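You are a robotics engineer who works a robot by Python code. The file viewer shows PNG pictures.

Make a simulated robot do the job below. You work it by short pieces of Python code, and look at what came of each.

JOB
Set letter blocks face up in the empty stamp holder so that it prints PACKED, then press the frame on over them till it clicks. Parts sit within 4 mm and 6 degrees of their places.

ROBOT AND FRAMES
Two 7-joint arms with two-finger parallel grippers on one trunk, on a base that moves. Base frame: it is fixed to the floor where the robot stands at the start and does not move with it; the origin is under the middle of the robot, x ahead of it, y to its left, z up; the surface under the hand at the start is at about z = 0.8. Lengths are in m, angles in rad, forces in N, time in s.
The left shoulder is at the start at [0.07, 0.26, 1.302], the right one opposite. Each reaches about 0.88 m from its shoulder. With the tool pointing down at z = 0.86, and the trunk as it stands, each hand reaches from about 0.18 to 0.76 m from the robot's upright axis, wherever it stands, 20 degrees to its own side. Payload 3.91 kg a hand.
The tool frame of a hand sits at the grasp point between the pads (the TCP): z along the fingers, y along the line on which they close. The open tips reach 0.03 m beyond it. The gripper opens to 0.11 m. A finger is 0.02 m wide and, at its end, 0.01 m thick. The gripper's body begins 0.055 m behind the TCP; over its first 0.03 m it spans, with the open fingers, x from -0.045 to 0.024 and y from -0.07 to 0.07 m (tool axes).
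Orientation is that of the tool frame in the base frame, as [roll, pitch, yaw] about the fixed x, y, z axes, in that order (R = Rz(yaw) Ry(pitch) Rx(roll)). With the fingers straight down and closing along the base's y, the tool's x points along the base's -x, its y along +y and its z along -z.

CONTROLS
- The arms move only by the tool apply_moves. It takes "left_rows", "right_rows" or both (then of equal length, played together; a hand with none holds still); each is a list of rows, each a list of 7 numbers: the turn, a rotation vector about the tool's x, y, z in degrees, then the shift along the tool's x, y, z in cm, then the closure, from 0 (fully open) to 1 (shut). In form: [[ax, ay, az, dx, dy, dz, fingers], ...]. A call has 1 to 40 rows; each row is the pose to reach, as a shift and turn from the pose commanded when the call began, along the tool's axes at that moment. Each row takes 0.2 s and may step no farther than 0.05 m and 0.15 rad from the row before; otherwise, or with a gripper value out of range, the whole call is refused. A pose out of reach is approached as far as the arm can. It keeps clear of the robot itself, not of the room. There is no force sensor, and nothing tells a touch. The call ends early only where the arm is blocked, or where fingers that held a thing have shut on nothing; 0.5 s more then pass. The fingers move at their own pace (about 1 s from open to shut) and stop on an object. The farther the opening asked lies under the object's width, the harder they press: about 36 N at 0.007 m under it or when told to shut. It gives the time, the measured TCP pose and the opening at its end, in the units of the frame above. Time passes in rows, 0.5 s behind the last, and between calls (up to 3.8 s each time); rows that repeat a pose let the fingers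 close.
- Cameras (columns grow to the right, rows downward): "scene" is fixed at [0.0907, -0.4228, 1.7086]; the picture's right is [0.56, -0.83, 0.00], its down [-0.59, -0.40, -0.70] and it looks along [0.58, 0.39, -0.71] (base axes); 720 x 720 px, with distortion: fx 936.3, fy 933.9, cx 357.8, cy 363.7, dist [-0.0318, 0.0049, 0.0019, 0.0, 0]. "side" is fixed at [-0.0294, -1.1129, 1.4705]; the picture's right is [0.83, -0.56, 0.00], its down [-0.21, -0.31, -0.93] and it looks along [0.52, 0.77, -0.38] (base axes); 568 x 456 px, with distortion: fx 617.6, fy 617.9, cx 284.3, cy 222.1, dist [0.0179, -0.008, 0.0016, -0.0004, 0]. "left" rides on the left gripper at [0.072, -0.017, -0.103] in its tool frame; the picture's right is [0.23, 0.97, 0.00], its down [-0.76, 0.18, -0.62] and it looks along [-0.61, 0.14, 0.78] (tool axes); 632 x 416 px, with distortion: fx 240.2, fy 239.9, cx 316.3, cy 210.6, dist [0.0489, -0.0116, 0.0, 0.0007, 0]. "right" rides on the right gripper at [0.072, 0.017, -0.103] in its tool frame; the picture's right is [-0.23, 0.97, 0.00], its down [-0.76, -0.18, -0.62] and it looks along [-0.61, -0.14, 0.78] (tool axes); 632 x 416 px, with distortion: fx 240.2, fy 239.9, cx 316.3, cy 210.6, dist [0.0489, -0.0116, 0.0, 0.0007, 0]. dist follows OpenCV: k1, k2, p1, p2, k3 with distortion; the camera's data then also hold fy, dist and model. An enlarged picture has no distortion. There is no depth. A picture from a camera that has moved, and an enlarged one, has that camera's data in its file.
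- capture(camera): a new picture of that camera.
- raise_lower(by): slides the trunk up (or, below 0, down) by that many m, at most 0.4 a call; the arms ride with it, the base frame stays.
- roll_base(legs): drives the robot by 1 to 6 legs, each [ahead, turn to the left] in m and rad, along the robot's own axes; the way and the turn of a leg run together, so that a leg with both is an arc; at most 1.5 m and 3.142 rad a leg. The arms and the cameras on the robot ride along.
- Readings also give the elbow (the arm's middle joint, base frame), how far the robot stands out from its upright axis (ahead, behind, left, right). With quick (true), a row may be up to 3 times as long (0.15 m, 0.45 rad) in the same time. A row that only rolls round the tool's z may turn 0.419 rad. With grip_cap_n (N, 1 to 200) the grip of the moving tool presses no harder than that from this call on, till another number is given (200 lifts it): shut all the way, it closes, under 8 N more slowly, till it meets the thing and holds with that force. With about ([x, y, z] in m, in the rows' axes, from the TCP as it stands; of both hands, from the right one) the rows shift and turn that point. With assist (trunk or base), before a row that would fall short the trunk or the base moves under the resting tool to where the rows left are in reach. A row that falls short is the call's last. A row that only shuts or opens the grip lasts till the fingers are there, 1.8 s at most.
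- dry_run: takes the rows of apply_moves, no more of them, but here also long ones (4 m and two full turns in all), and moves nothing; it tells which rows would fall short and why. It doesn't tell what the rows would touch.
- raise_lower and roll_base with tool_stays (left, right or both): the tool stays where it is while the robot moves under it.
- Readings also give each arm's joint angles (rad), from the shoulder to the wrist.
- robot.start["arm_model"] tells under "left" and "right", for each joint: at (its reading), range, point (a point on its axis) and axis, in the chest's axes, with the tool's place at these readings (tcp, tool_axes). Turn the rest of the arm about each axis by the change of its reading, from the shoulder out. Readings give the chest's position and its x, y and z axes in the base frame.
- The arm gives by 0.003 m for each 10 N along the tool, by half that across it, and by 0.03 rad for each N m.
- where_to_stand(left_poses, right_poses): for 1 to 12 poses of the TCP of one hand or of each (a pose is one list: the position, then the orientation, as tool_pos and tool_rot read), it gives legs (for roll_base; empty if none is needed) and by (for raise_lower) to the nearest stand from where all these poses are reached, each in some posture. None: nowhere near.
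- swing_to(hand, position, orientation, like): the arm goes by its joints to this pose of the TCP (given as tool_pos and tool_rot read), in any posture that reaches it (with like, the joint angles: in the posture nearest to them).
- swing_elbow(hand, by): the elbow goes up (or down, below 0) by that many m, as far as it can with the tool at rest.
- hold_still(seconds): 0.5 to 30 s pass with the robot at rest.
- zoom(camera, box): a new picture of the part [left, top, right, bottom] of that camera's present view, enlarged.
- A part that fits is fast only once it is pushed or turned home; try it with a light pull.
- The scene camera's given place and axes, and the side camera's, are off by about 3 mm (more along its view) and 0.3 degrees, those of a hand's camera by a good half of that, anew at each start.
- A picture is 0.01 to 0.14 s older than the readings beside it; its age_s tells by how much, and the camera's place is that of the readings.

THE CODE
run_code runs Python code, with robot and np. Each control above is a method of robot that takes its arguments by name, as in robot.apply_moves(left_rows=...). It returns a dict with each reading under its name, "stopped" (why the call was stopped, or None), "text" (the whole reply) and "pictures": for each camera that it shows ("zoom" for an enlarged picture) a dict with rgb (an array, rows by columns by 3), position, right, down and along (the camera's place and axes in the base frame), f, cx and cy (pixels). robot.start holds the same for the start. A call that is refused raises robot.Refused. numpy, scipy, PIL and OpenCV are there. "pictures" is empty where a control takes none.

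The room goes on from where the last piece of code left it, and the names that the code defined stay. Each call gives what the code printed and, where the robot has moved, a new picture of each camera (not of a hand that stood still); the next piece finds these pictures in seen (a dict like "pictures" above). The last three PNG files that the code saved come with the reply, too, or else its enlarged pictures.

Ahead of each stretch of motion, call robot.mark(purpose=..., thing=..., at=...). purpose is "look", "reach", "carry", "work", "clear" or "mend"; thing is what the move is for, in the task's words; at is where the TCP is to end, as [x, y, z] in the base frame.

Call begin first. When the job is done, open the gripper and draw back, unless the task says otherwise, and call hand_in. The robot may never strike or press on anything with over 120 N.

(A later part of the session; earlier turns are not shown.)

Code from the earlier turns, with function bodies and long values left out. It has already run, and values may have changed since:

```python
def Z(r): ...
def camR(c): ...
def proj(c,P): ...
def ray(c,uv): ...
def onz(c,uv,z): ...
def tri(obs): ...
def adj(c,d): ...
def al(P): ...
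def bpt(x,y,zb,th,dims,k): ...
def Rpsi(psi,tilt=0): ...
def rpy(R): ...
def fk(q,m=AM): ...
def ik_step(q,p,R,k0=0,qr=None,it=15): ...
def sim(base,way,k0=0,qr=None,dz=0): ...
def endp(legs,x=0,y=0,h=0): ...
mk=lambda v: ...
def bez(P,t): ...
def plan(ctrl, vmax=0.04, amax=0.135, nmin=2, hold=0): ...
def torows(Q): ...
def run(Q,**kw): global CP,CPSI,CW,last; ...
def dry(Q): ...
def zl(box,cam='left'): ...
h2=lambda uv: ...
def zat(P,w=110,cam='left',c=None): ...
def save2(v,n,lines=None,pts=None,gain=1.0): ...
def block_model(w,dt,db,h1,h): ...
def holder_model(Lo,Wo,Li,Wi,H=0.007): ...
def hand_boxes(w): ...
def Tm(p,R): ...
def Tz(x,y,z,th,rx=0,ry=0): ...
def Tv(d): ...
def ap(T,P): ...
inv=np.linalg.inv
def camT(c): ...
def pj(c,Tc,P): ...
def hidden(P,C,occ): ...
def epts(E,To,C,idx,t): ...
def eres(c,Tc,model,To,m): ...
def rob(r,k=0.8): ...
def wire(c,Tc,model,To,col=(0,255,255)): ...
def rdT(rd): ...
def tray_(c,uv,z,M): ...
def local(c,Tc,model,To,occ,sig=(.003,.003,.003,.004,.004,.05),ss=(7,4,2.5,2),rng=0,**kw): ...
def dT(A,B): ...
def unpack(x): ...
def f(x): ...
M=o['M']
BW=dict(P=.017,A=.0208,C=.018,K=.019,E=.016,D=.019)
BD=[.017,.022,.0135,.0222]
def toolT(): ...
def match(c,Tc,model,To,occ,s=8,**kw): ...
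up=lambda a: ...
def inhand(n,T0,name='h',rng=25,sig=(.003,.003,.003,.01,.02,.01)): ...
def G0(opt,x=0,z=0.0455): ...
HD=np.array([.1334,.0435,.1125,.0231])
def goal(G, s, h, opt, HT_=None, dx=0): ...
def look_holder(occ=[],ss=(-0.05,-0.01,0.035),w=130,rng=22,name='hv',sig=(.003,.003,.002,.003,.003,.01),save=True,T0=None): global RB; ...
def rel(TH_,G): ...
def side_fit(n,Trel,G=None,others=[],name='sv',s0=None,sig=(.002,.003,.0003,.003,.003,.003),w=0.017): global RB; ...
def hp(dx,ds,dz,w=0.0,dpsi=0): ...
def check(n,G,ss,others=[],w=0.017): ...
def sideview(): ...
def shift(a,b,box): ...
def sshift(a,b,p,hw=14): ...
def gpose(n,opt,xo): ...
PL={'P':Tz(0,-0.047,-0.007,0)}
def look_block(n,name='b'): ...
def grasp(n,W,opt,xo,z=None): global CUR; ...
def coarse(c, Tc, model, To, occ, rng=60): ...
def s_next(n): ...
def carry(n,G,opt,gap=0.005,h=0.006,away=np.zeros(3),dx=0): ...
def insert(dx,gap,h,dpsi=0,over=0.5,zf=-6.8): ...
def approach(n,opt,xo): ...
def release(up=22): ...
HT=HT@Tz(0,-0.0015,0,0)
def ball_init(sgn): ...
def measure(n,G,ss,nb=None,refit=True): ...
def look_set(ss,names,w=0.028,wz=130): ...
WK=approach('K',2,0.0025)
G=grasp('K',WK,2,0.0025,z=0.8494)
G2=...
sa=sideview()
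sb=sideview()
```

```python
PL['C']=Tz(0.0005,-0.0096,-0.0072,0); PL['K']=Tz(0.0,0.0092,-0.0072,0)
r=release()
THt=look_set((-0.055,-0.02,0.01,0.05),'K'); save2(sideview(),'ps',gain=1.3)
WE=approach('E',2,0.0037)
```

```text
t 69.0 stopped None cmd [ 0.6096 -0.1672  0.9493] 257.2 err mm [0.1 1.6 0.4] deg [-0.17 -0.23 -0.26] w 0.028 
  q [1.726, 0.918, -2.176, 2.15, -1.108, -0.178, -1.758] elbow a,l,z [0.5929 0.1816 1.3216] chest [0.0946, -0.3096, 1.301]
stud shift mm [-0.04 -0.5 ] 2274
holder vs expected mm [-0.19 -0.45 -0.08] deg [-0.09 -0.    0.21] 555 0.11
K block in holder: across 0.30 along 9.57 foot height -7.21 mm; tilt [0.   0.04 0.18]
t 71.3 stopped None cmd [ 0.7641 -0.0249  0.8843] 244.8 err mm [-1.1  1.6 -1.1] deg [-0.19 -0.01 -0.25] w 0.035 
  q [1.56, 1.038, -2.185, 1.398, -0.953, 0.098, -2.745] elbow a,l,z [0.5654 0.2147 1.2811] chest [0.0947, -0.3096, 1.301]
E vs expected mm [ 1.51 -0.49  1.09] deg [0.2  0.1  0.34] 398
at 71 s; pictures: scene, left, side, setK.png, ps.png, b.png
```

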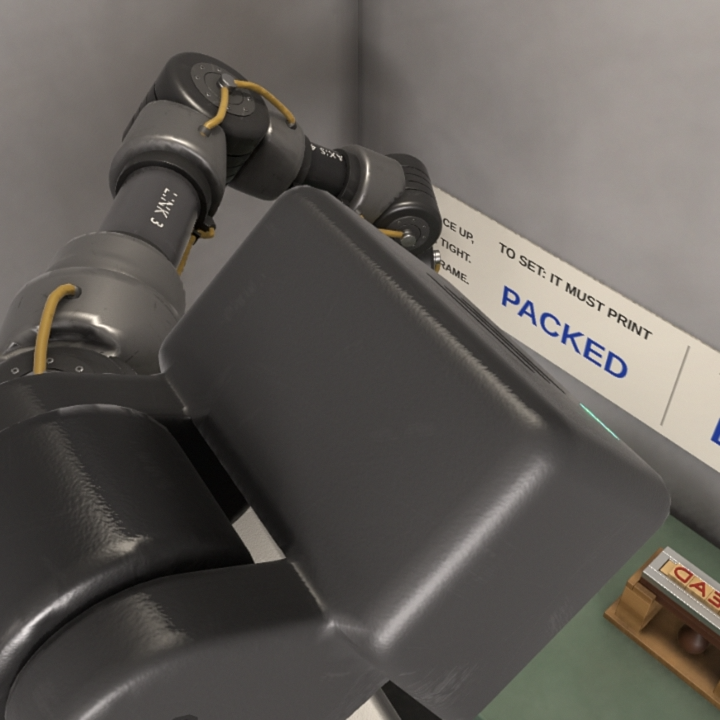

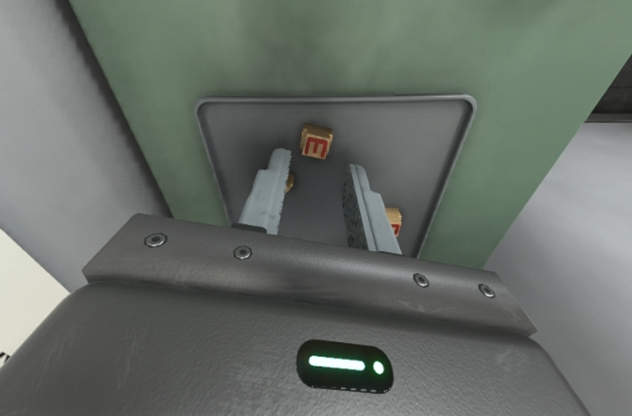

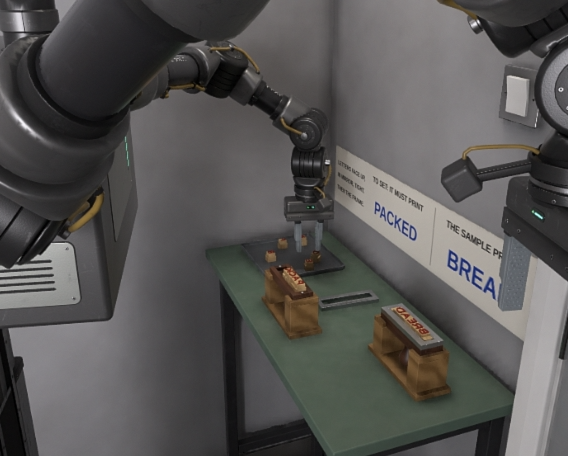

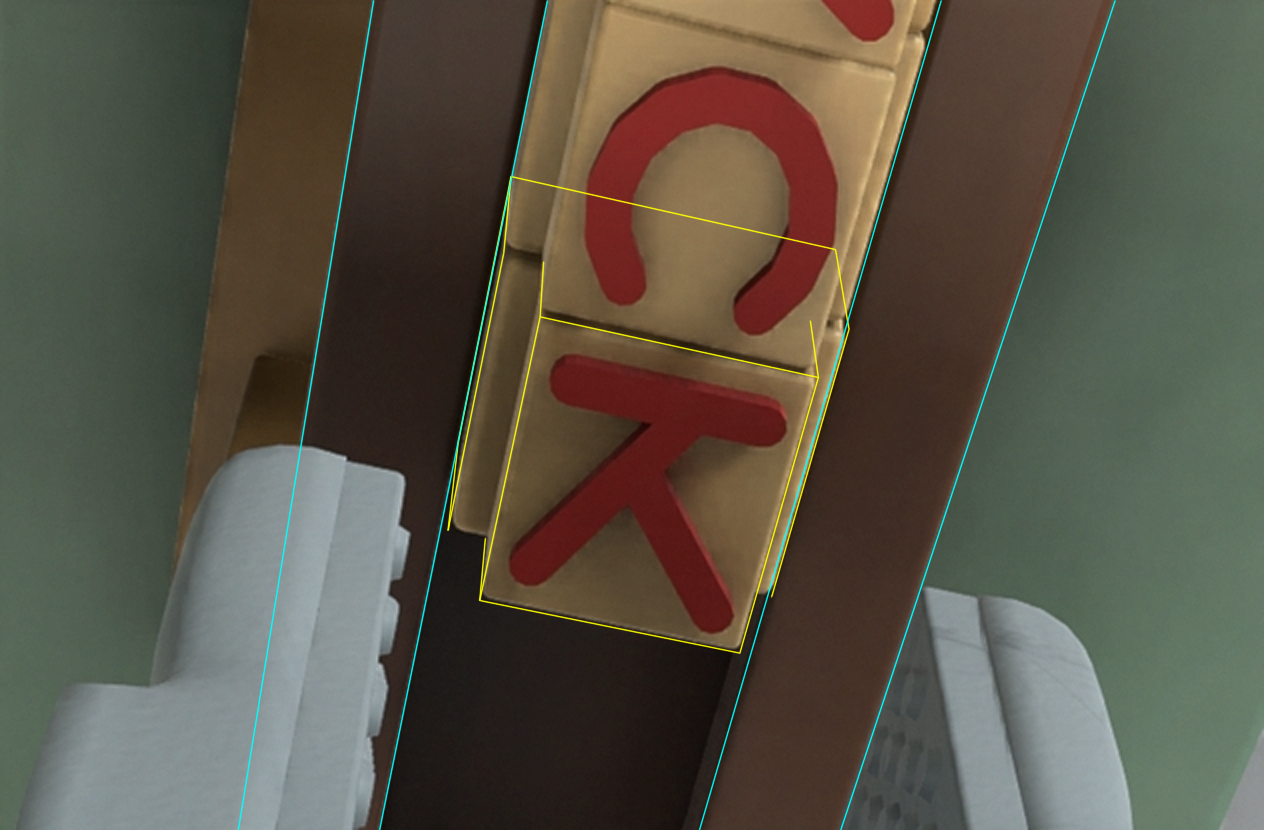

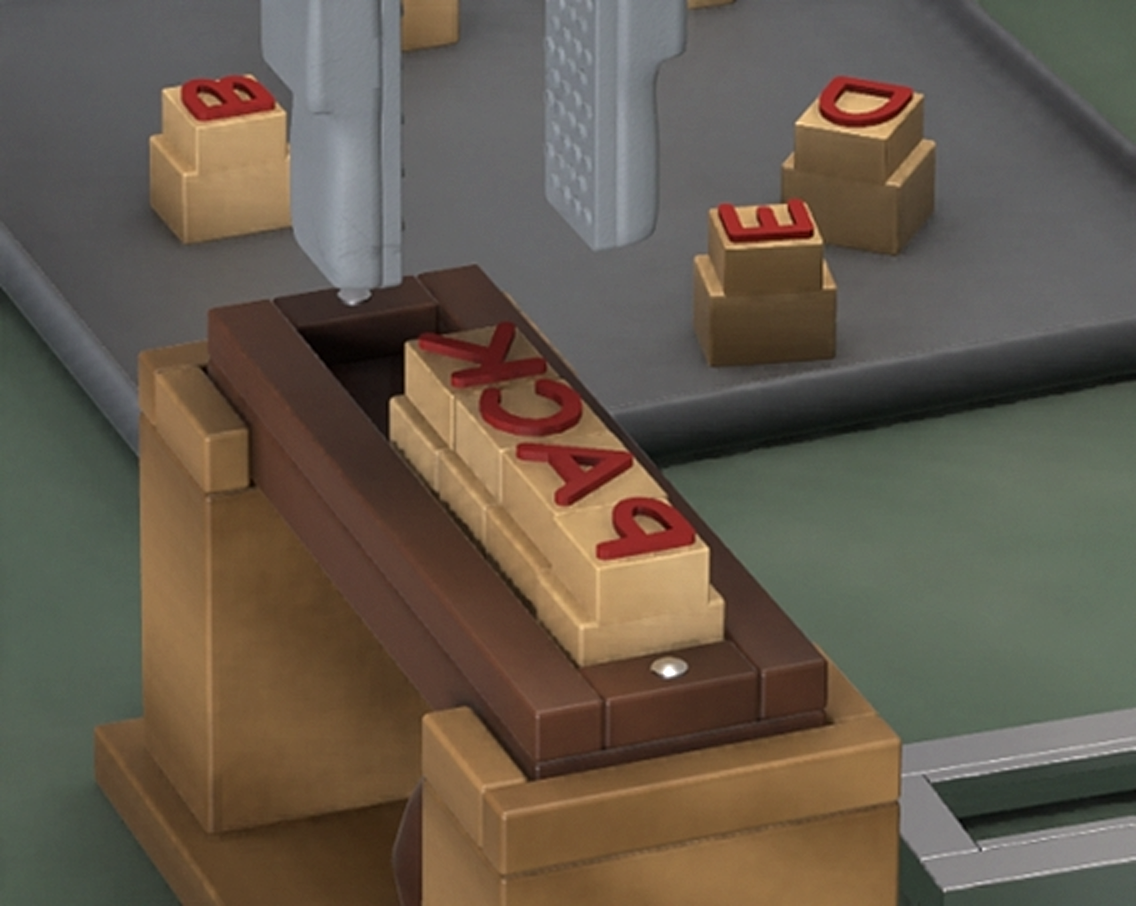

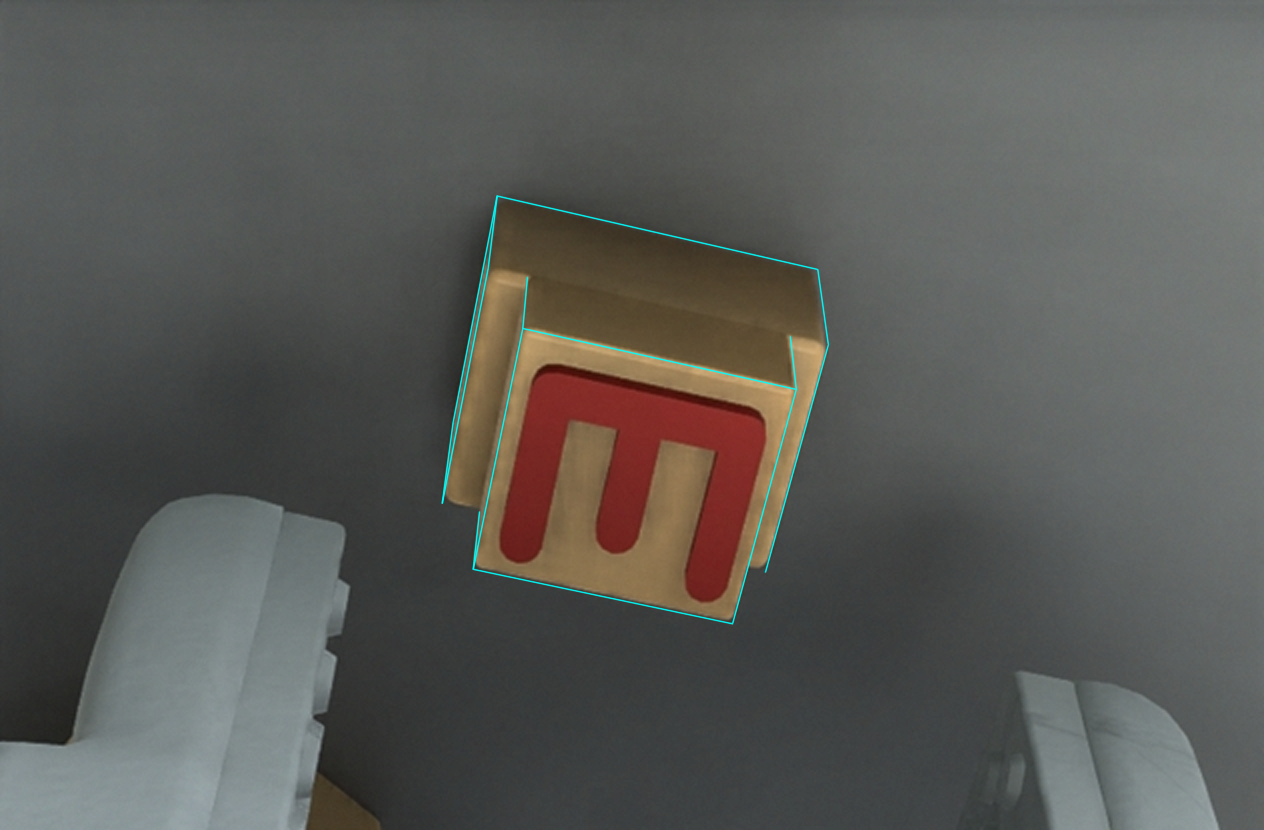

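```python
_ball_init=ball_init
def ball_init(sgn): return inv(toolT())@HT
G=grasp('E',WE,2,0.0035,z=0.8497)
if 0.0145<last['left_gripper_width']<0.0175:
    r=carry('E',G,2,gap=0.004)
    G2,THt,d=measure('E',G,(0.055,-0.03,0.01),'K')
```

```text
t 73.7 stopped None cmd [ 0.7655 -0.0255  0.8497] 245.1 err mm [-1.3  0.8 -0.2] deg [-0.14  0.1  -0.08] w 0.016 
  q [1.47, 0.995, -2.182, 1.316, -0.88, 0.113, -2.751] elbow a,l,z [0.5722 0.2032 1.2598] chest [0.0947, -0.3095, 1.301]
E in hand mm [ 4.2  -0.07 46.97] tilt deg (tool xyz) [ 0.06 -0.5   0.04] 267 0.49
t 76.0 stopped None cmd [ 0.6141 -0.1458  0.9405] 257.3 err mm [ 0.4  0.1 -1.1] deg [ 0.05 -0.05 -0.19] w 0.016 
  q [1.663, 0.986, -2.119, 2.126, -1.14, -0.199, -1.836] elbow a,l,z [0.5819 0.198  1.3068] chest [0.0942, -0.3112, 1.3039]
E in hand mm [ 4.29 -0.08 46.89] tilt deg (tool xyz) [ 0.21 -0.23  0.09] 261 0.27
holder vs expected mm [0.39 0.16 0.45] deg [ 0.03 -0.01  0.08] 466 0.02
block in holder: across -0.33 along 30.82 foot height 5.62 mm; tilt [ 0.21 -0.2  -0.17]
neighbour K block in holder: across 0.25 along 9.19 foot height -7.25 mm; tilt [-0.01  0.05  0.23]
gap mm 4.12
side: block in holder: across 0.32 along 32.31 foot height 5.66 mm; tilt [ 0.17 -0.24 -0.19]
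side, at the same across: [-0.33 30.81  6.53]
at 76 s; pictures: scene, left, side, hv0.png, h.png, sv.png
```

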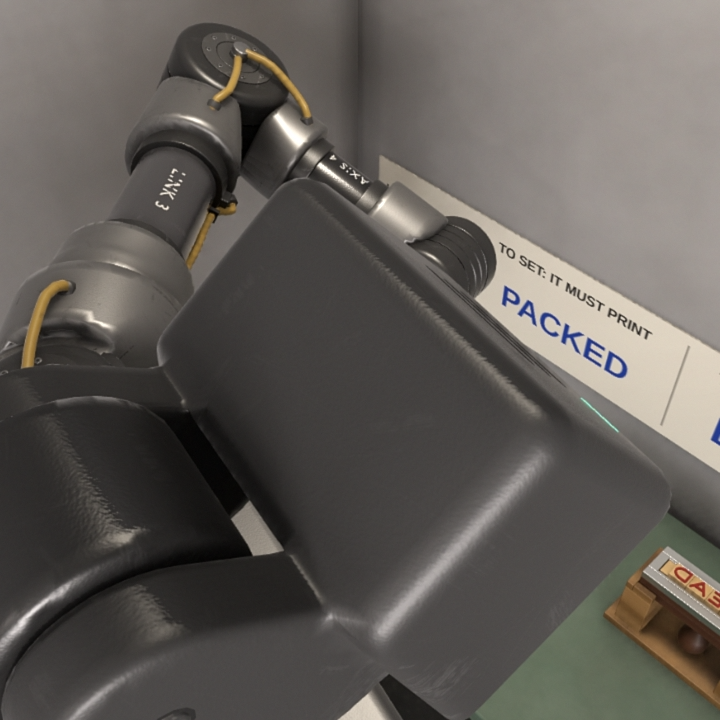

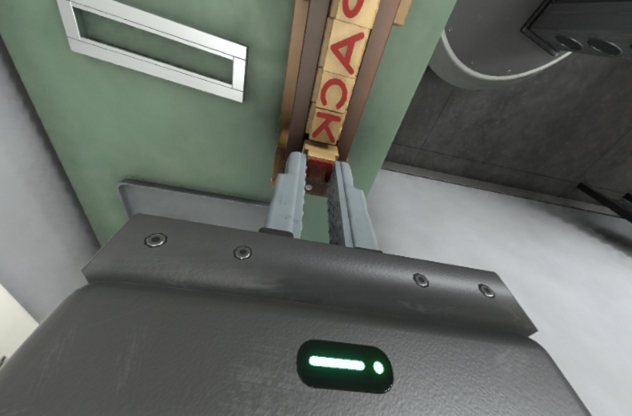

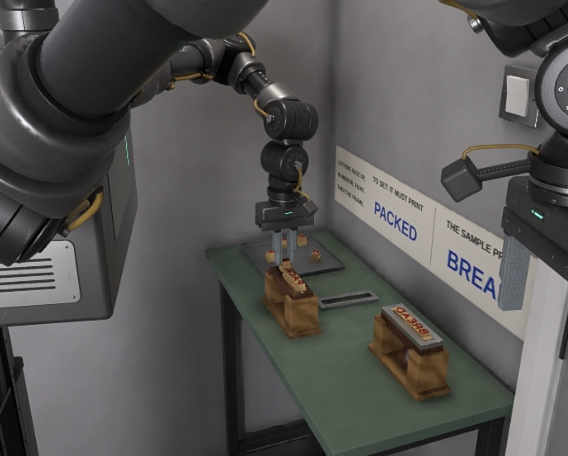

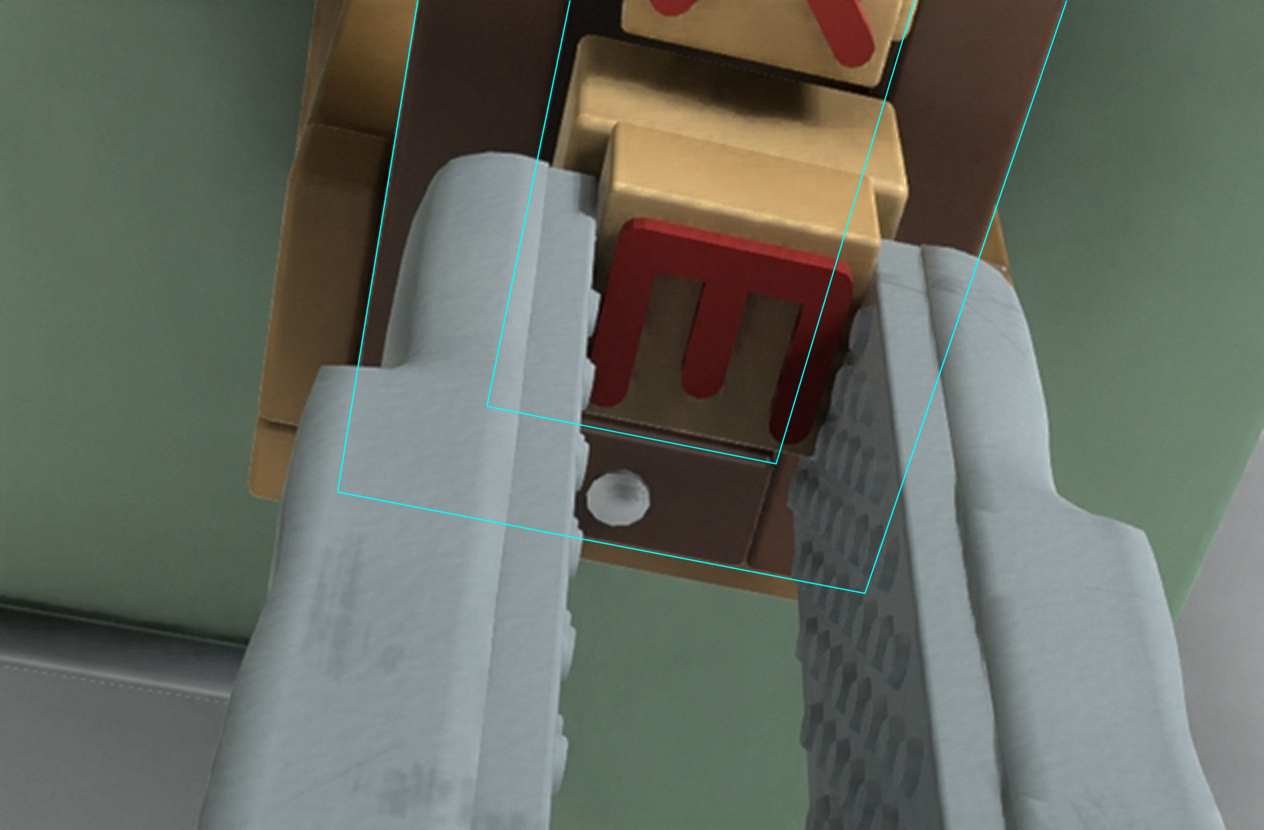

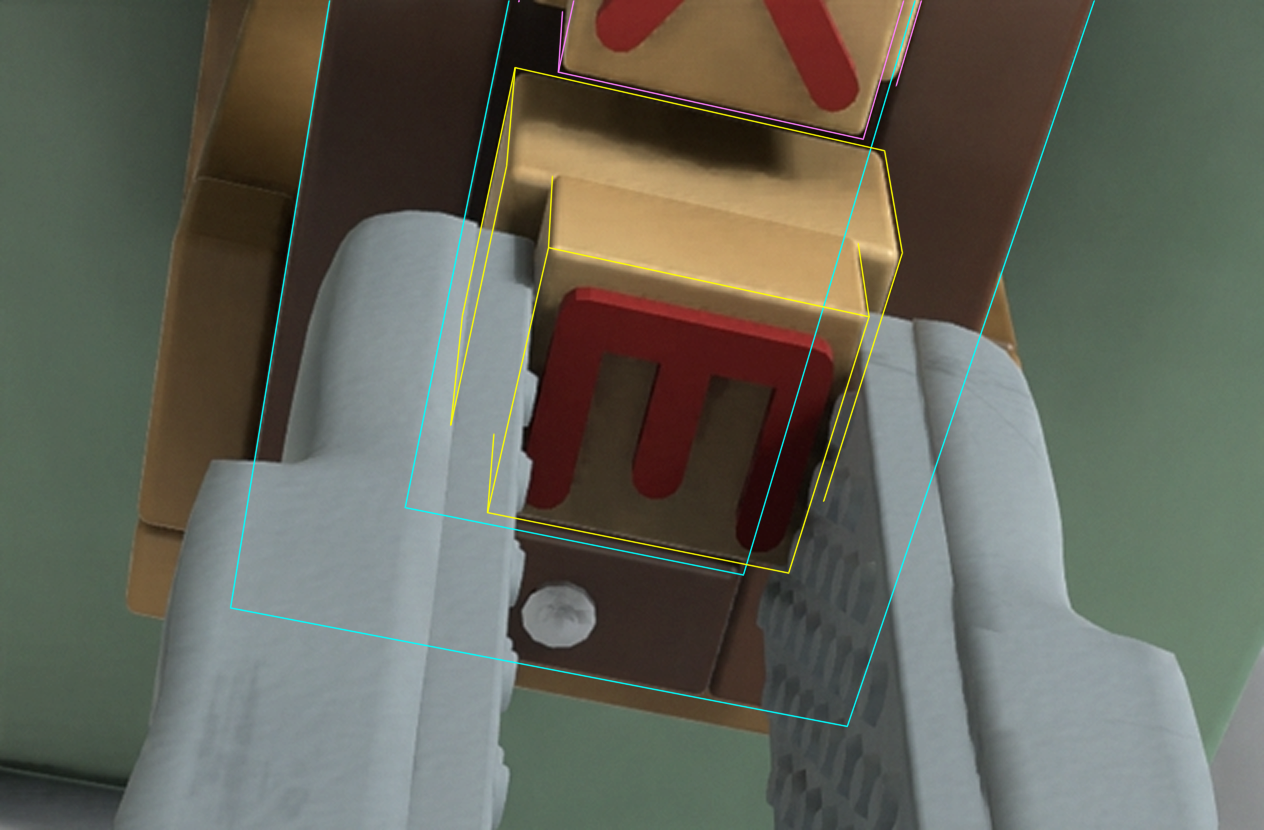

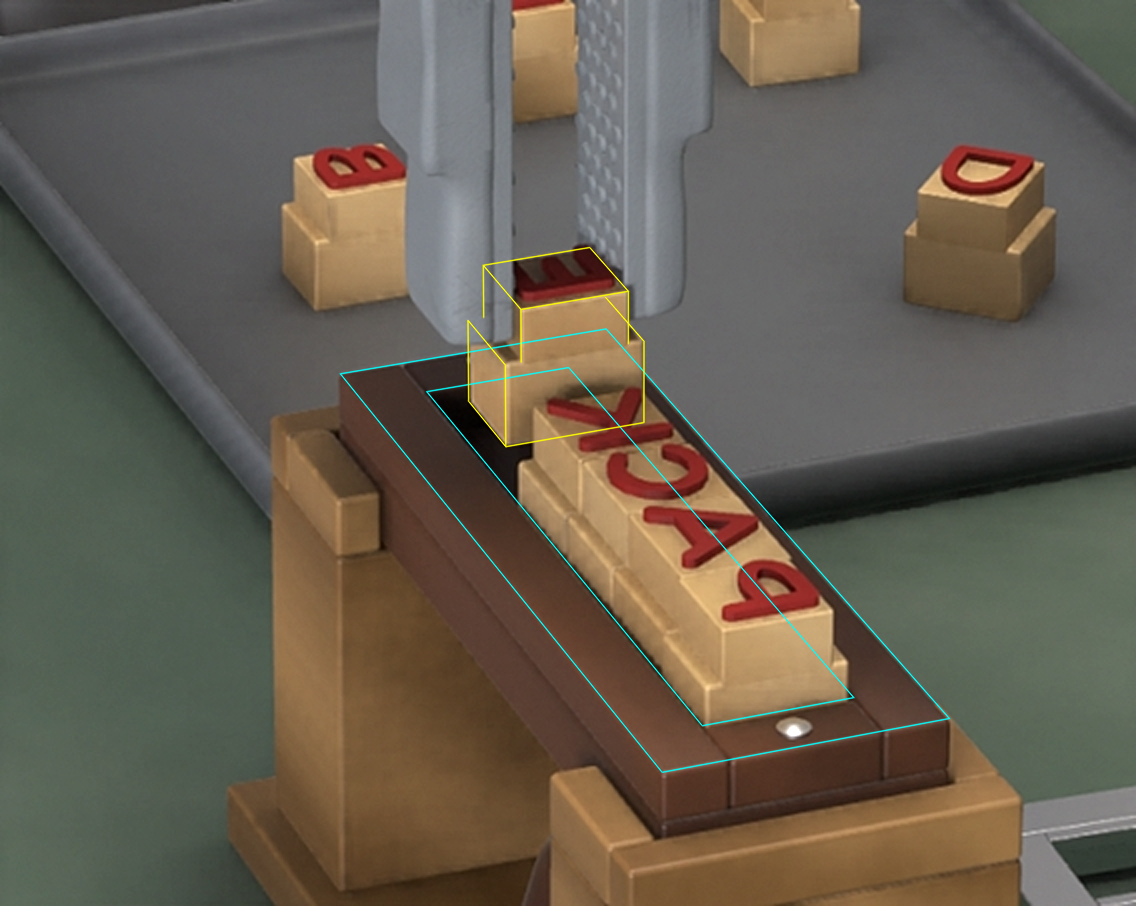

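```python
sa=sideview()
r=insert(0.3,4.1,5.6,0.1,over=0.9)
sb=sideview(); print('K shift px',sshift(sa,sb,[0.0,.004,.016],9),'C',sshift(sa,sb,[0.0,-.014,.016],10),'holder',sshift(sa,sb,[0,-.062,0]))
G3,THt,d=measure('E',G2,(0.055,-0.03,0.01),'K',refit=False)
```

```text
t 77.5 stopped None cmd [ 0.6133 -0.1508  0.9281] 257.4 err mm [1.3 1.7 0.2] deg [ 0.16 -0.07 -0.29] w 0.016 
  q [1.63, 0.967, -2.119, 2.105, -1.119, -0.22, -1.84] elbow a,l,z [0.5842 0.1921 1.3011] chest [0.094, -0.3114, 1.3039]
K shift px (array([1.375, 1.125]), 0.91) C (array([0.625, 0.375]), 0.99) holder (array([0., 0.]), 1.0)
E in hand mm [ 4.28 -0.06 46.88] tilt deg (tool xyz) [ 0.24 -0.17  0.09] 209 0.33
holder vs expected mm [ 0.52  0.71 -0.33] deg [ 0.01 -0.    0.2 ] 360 0.02
block in holder: across -0.12 along 25.26 foot height -5.98 mm; tilt [ 0.22 -0.21 -0.19]
neighbour K block in holder: across 0.37 along 5.60 foot height -7.23 mm; tilt [-0.    0.05 -0.04]
gap mm 2.16
side: block in holder: across 0.54 along 28.15 foot height -5.91 mm; tilt [ 0.22 -0.21 -0.21]
side, at the same across: [-0.12 26.64 -5.03]
at 78 s; pictures: scene, left, side, hv0.png, h.png, sv.png
```

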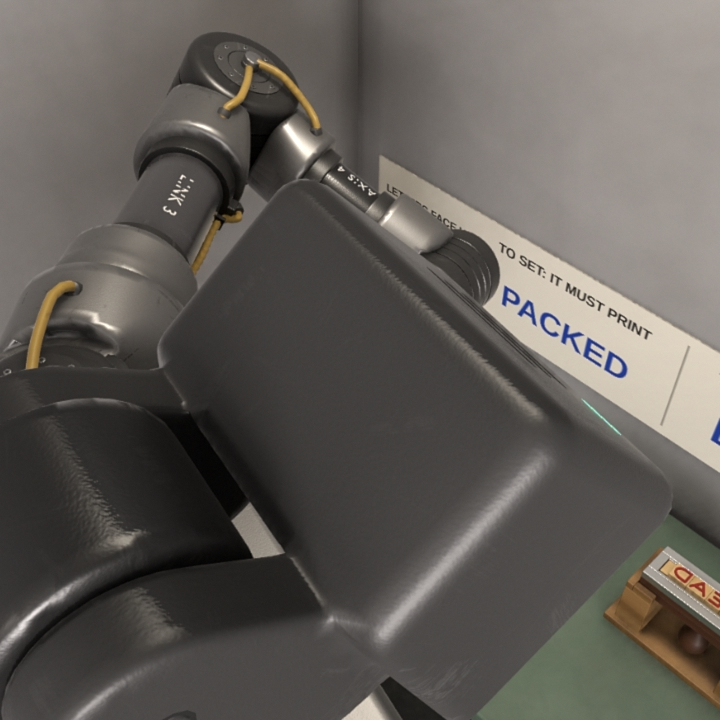

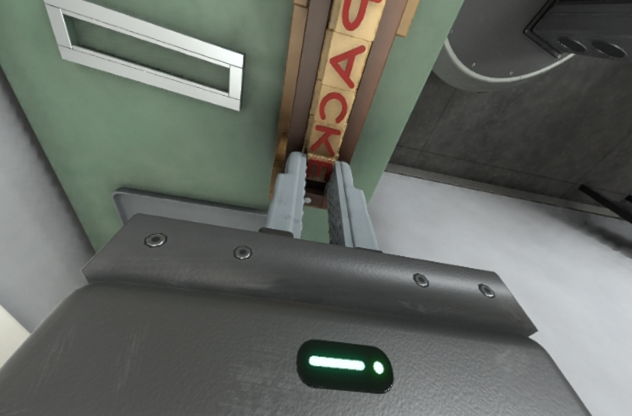

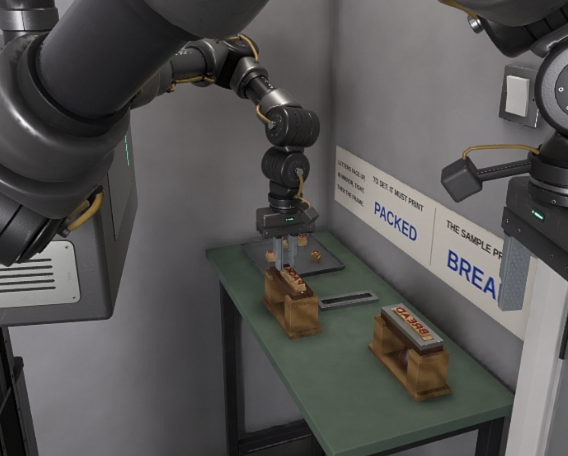

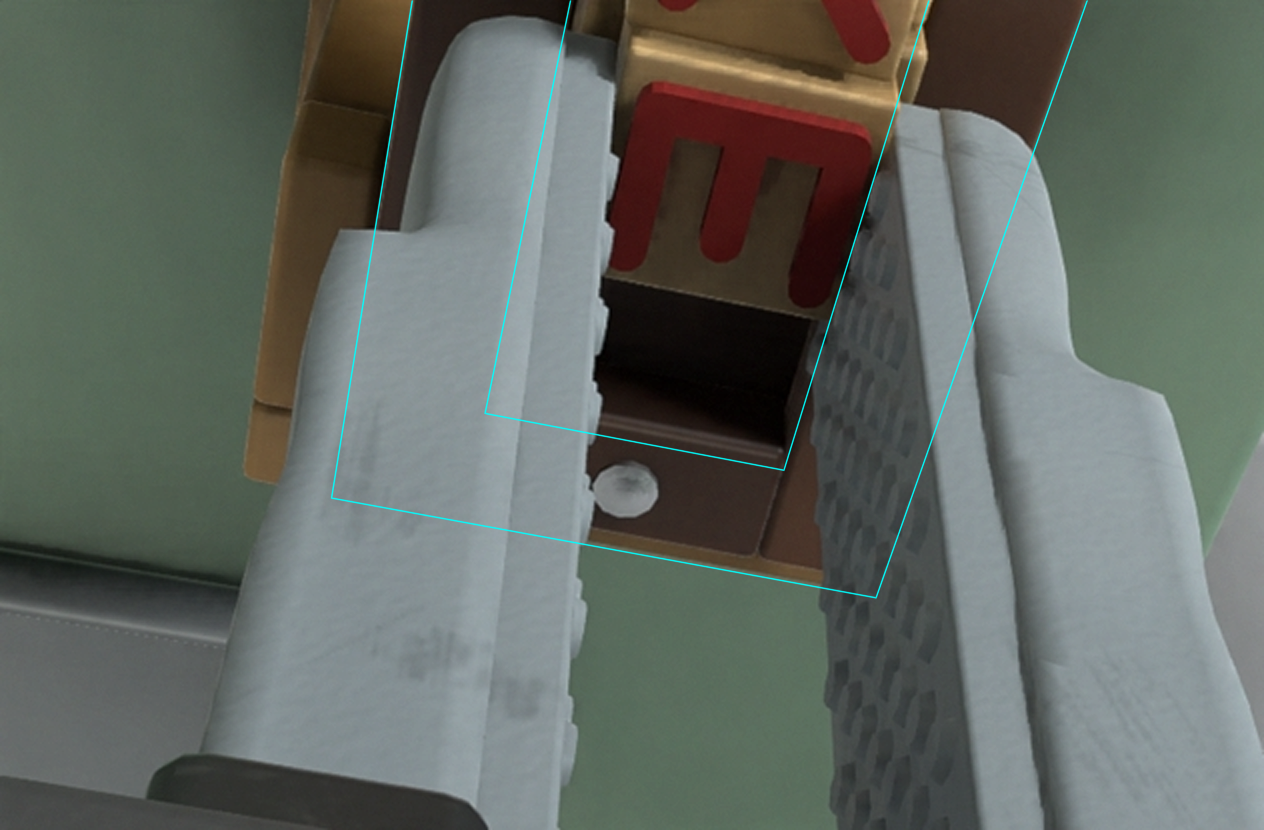

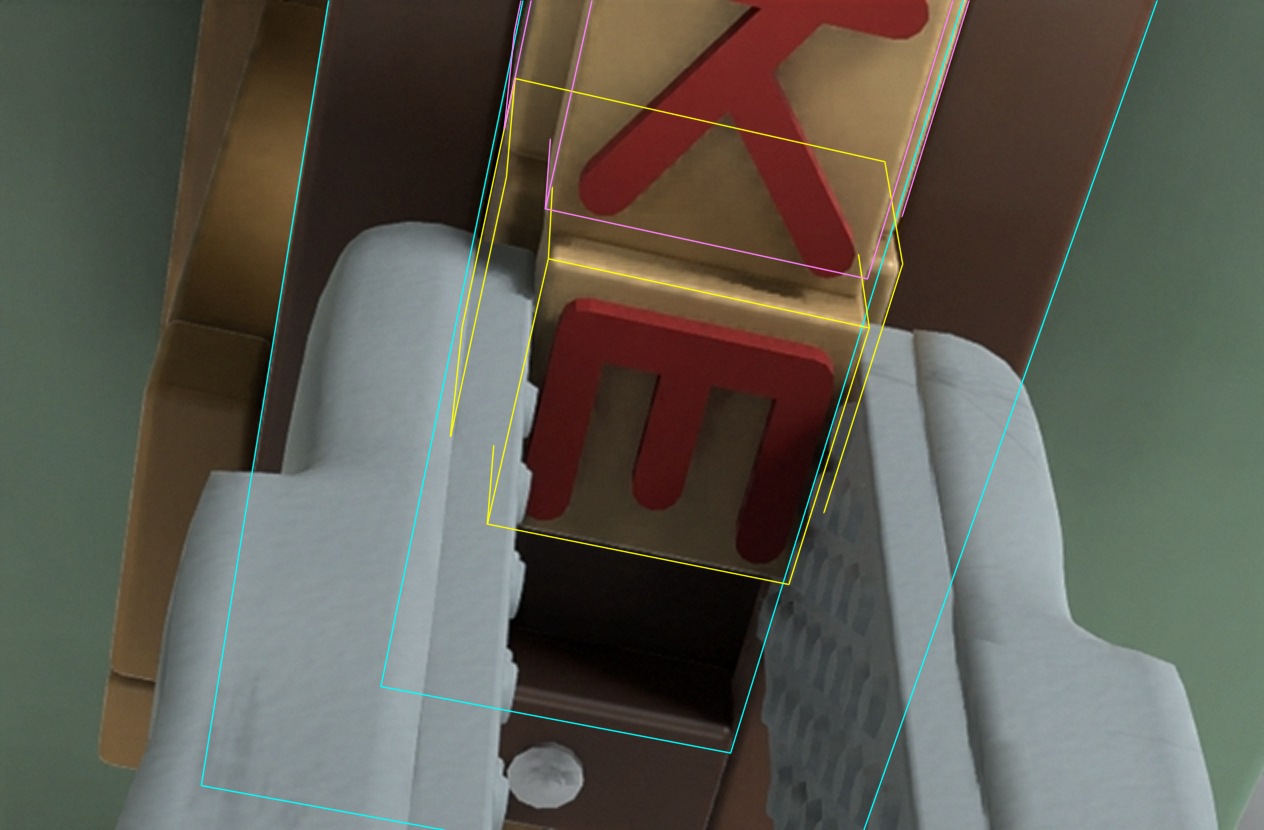

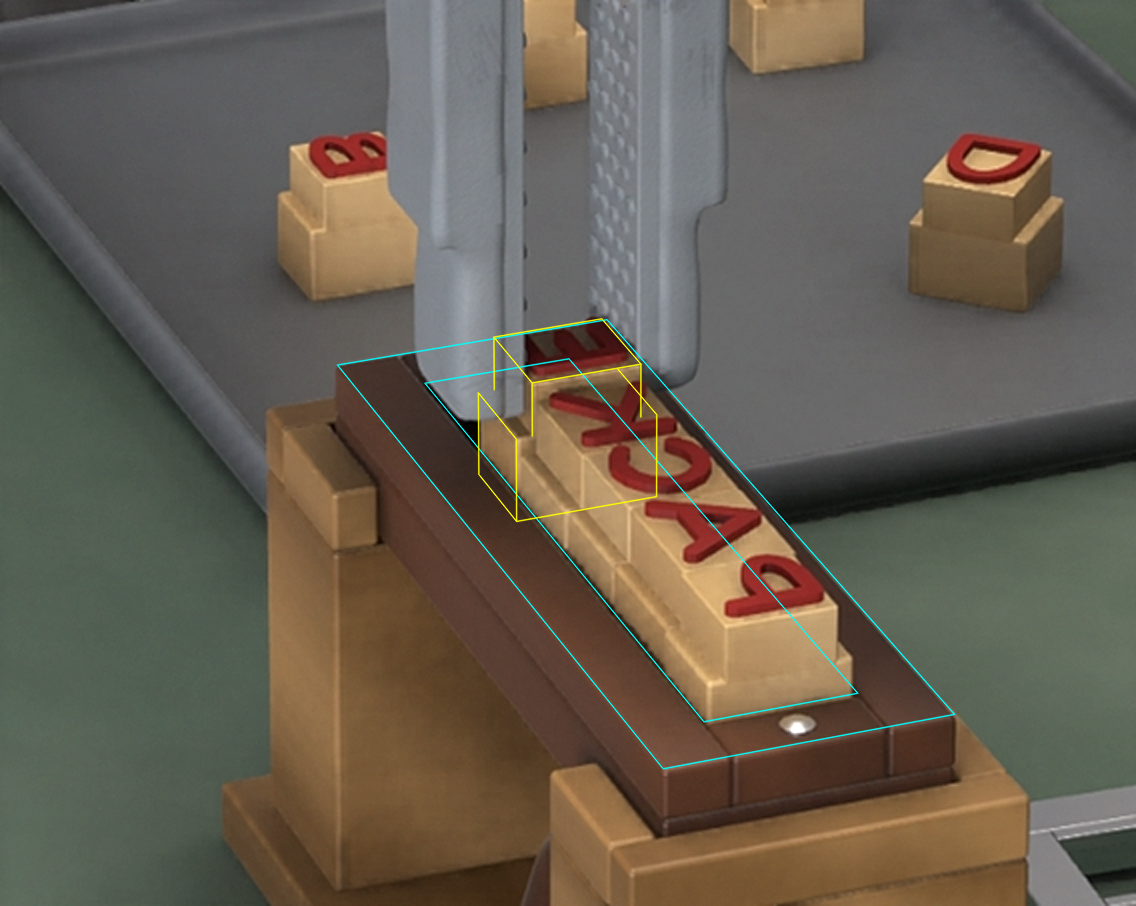

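```python
r=run([hp(0,0,-1.0),hp(0,0,-1.9)])
PL['K']=Tz(0.0003,0.009,-0.0072,0); PL['E']=Tz(0.0,0.0267,-0.0072,0)
r=release()
ball_init=_ball_init
THt=look_set((0.055,-0.02,0.01),'E'); save2(sideview(),'ps',gain=1.3)
cE=zat(ap(HT,[0,.045,0]),105); save2(cE,'room',wire(cE,M,holder_model(*HD),THt)+wire(cE,M,block_model(BW['E'],*BD),THt@PL['E'],(255,255,0)),gain=2.0); THE=THt
```

```text
t 78.3 stopped None cmd [ 0.6133 -0.1508  0.9262] 257.4 err mm [ 1.1  2.4 -0.1] deg [ 0.05 -0.05 -0.29] w 0.016 
  q [1.623, 0.967, -2.119, 2.101, -1.114, -0.223, -1.845] elbow a,l,z [0.5836 0.1967 1.2997] chest [0.0942, -0.3113, 1.3039]
t 79.7 stopped None cmd [ 0.6133 -0.1508  0.9482] 257.4 err mm [ 1.5  1.4 -0.8] deg [ 0.01 -0.21  0.17] w 0.0283 
  q [1.674, 0.981, -2.1, 2.14, -1.162, -0.187, -1.805] elbow a,l,z [0.5809 0.1976 1.3092] chest [0.0937, -0.3115, 1.3038]
stud shift mm [0.16 0.58] 528
holder vs expected mm [-0.13  2.2  -0.01] deg [-0.01  0.01 -0.28] 415 0.02
E block in holder: across 0.21 along 22.89 foot height -7.21 mm; tilt [-0.    0.03  0.54]
at 80 s; pictures: scene, left, side, setE.png, ps.png, room.png
```

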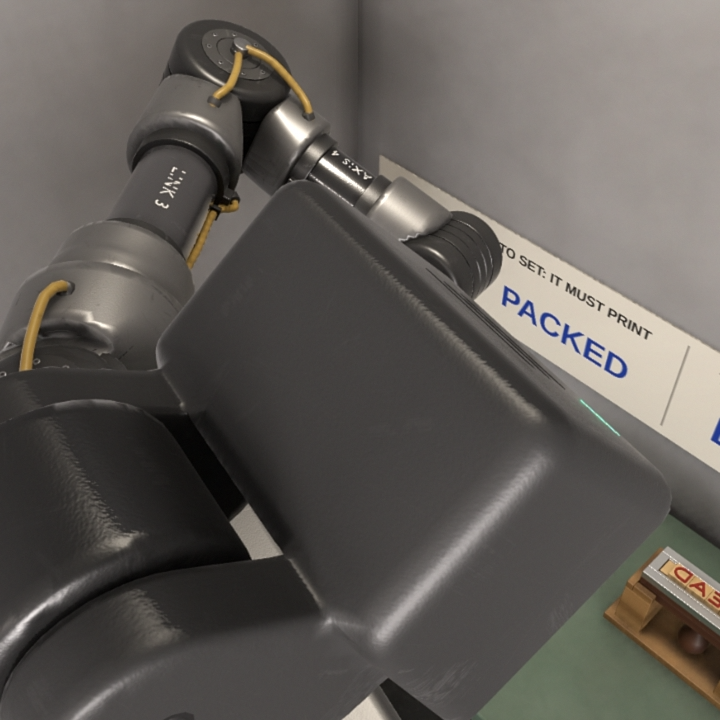

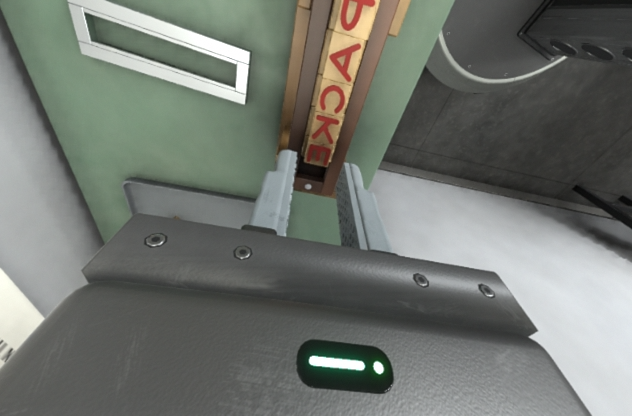

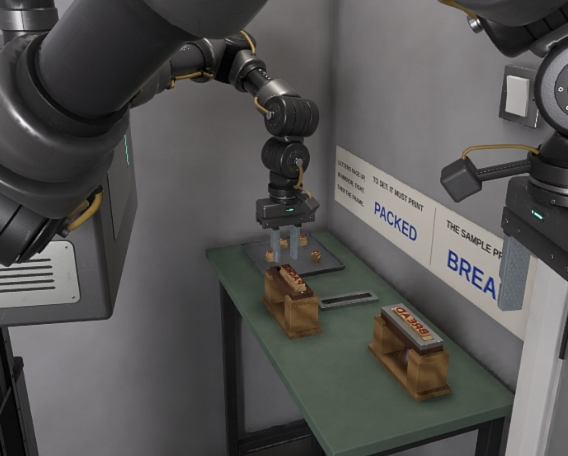

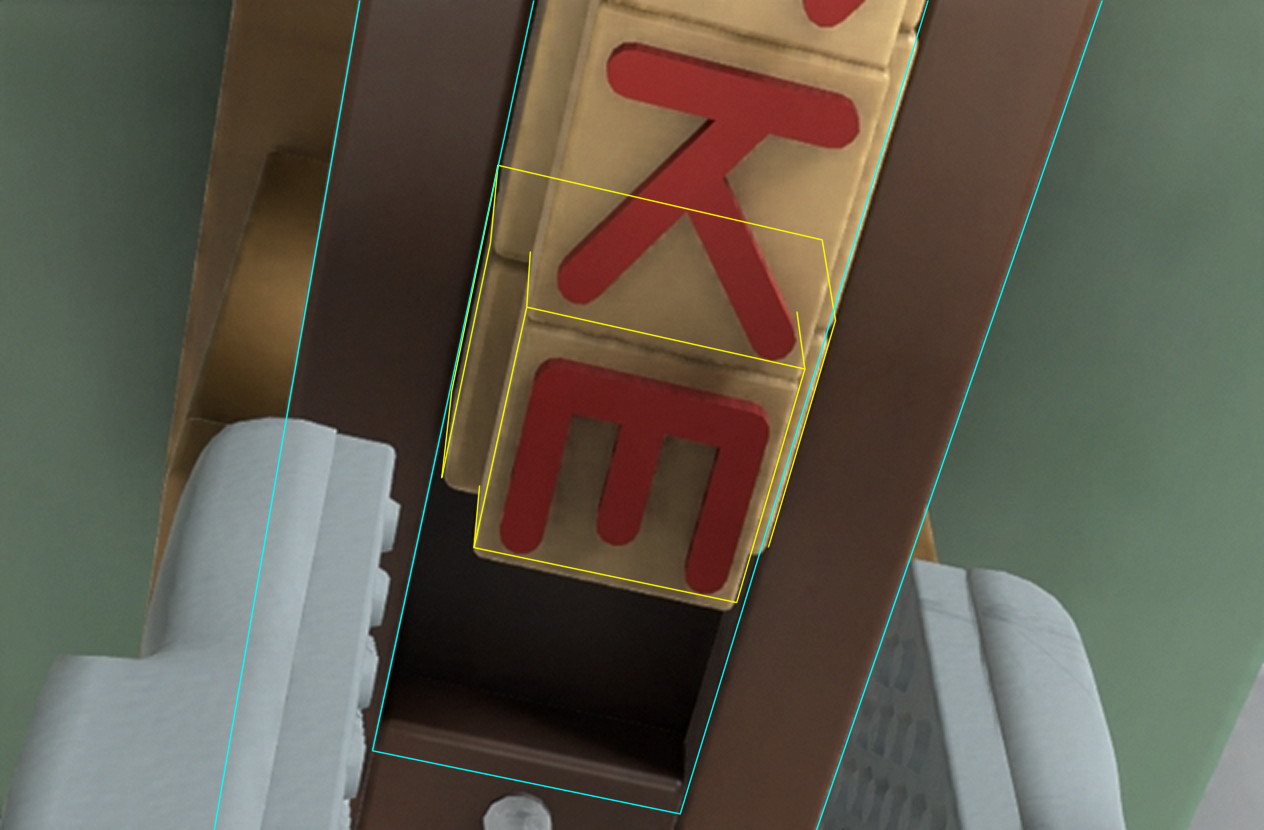

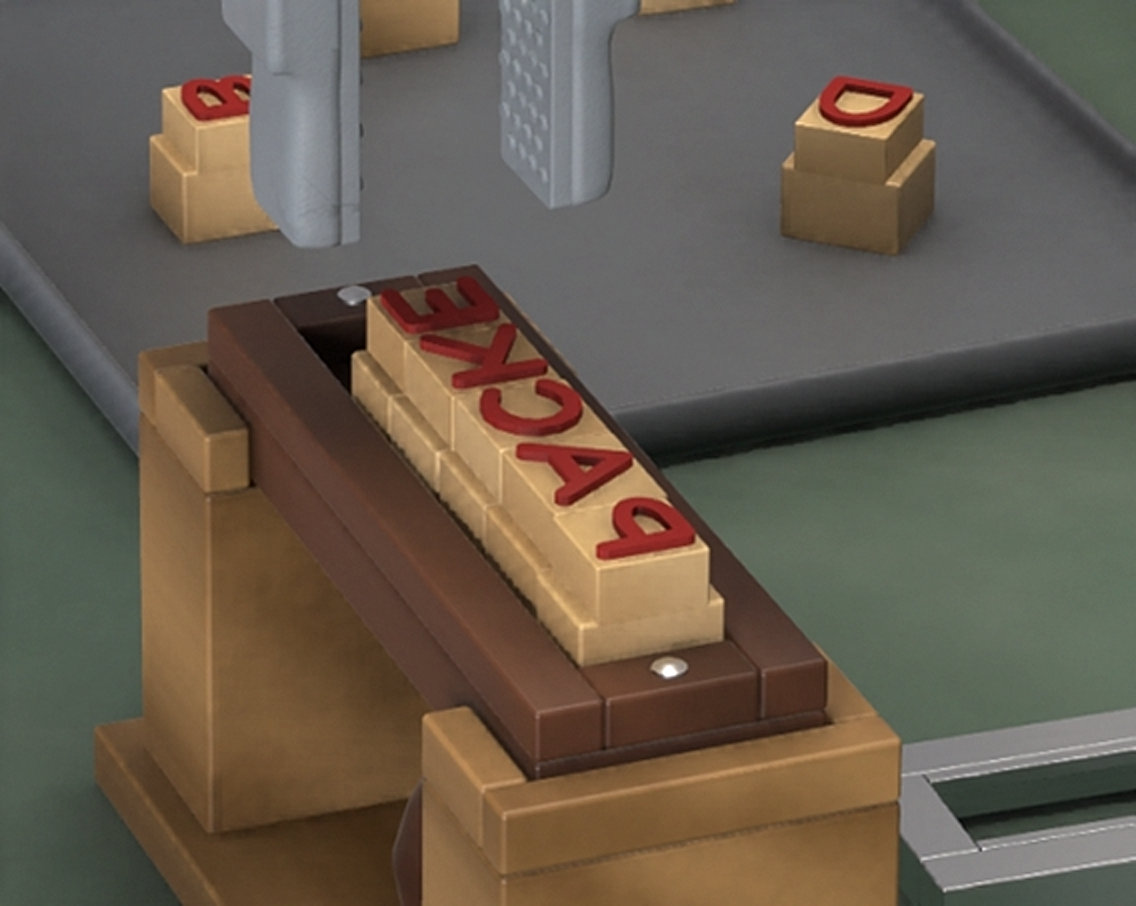

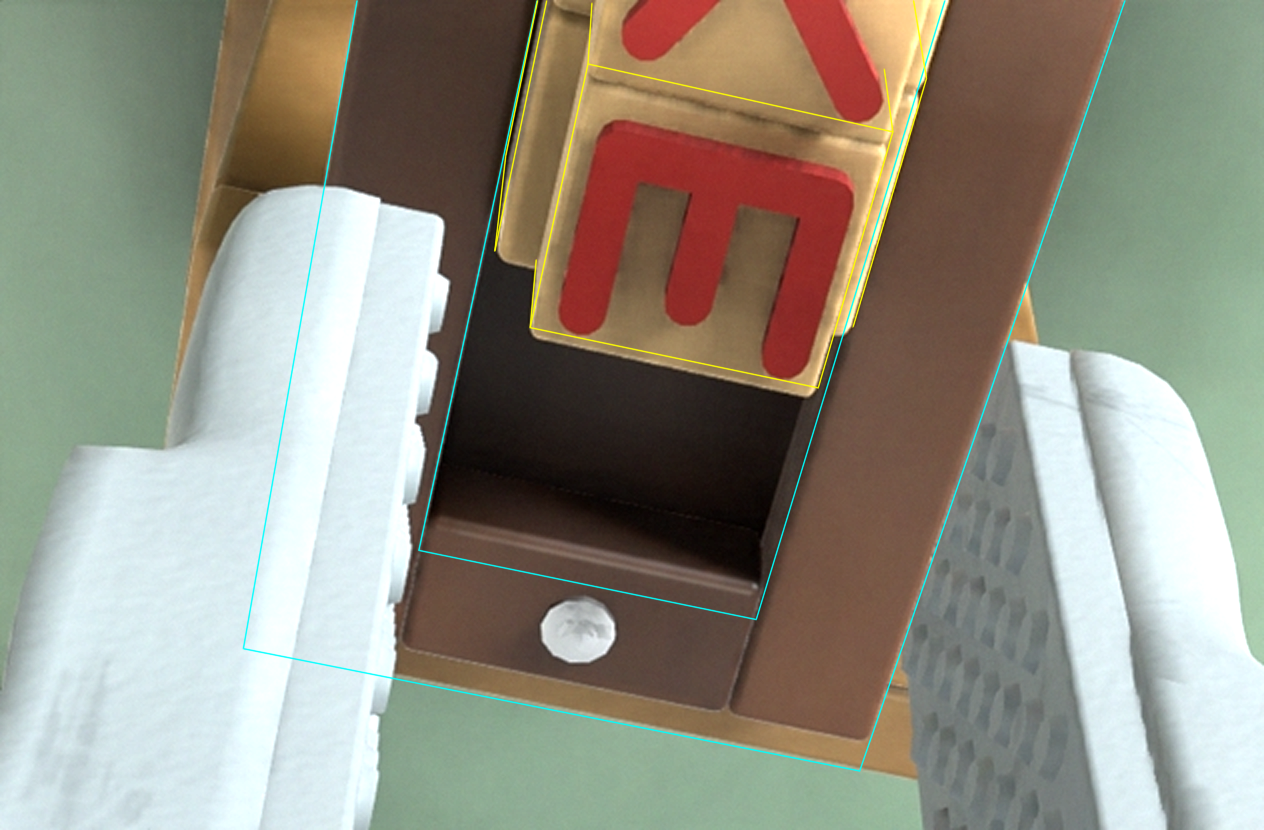

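```python
def onh(c,uv,z,T): return np.round(tray_(c,h2(uv),z/1000,inv(T)@M)*1000,2)
for nm,uv,z in [('E far',(545,342),14.9),('E far',(800,397),14.9),('E near',(600,81),14.9),('E near',(875,141),14.9),('wall',(440,522),-.2),('wall',(750,586),-.2),('wall foot',(600,497),-7.1),('outer',(415,650),0),('outer',(720,710),0),('ball',(578,629),0.2)]: print(nm,onh(cE,uv,z,THE))
WD=approach('D',2,0.0025)
```

```text
E far [ 7.59 31.73 14.9 ]
E far [-7.54 31.7  14.9 ]
E near [ 7.92 15.8  14.9 ]
E near [-7.45 15.6  14.9 ]
wall [10.54 53.94 -0.2 ]
wall [-10.55  53.93  -0.2 ]
wall foot [-0.03 53.59 -7.1 ]
outer [10.35 64.1   0.  ]
outer [-11.01  64.01   0.  ]
ball [-0.04 59.71  0.2 ]
t 84.2 stopped None cmd [ 0.801  -0.0007  0.8843] 393.7 err mm [ 0.3  1.5 -0.1] deg [ 0.04  0.3  -0.15] w 0.0341 
  q [1.438, 1.0, -1.991, 1.126, -1.059, 0.155, -0.358] elbow a,l,z [0.5755 0.2014 1.2579] chest [0.0957, -0.3107, 1.3014]
D vs expected mm [ 1.76 -1.14  0.7 ] deg [0.12 0.43 0.51] 396
at 84 s; pictures: scene, left, side, b.png
```

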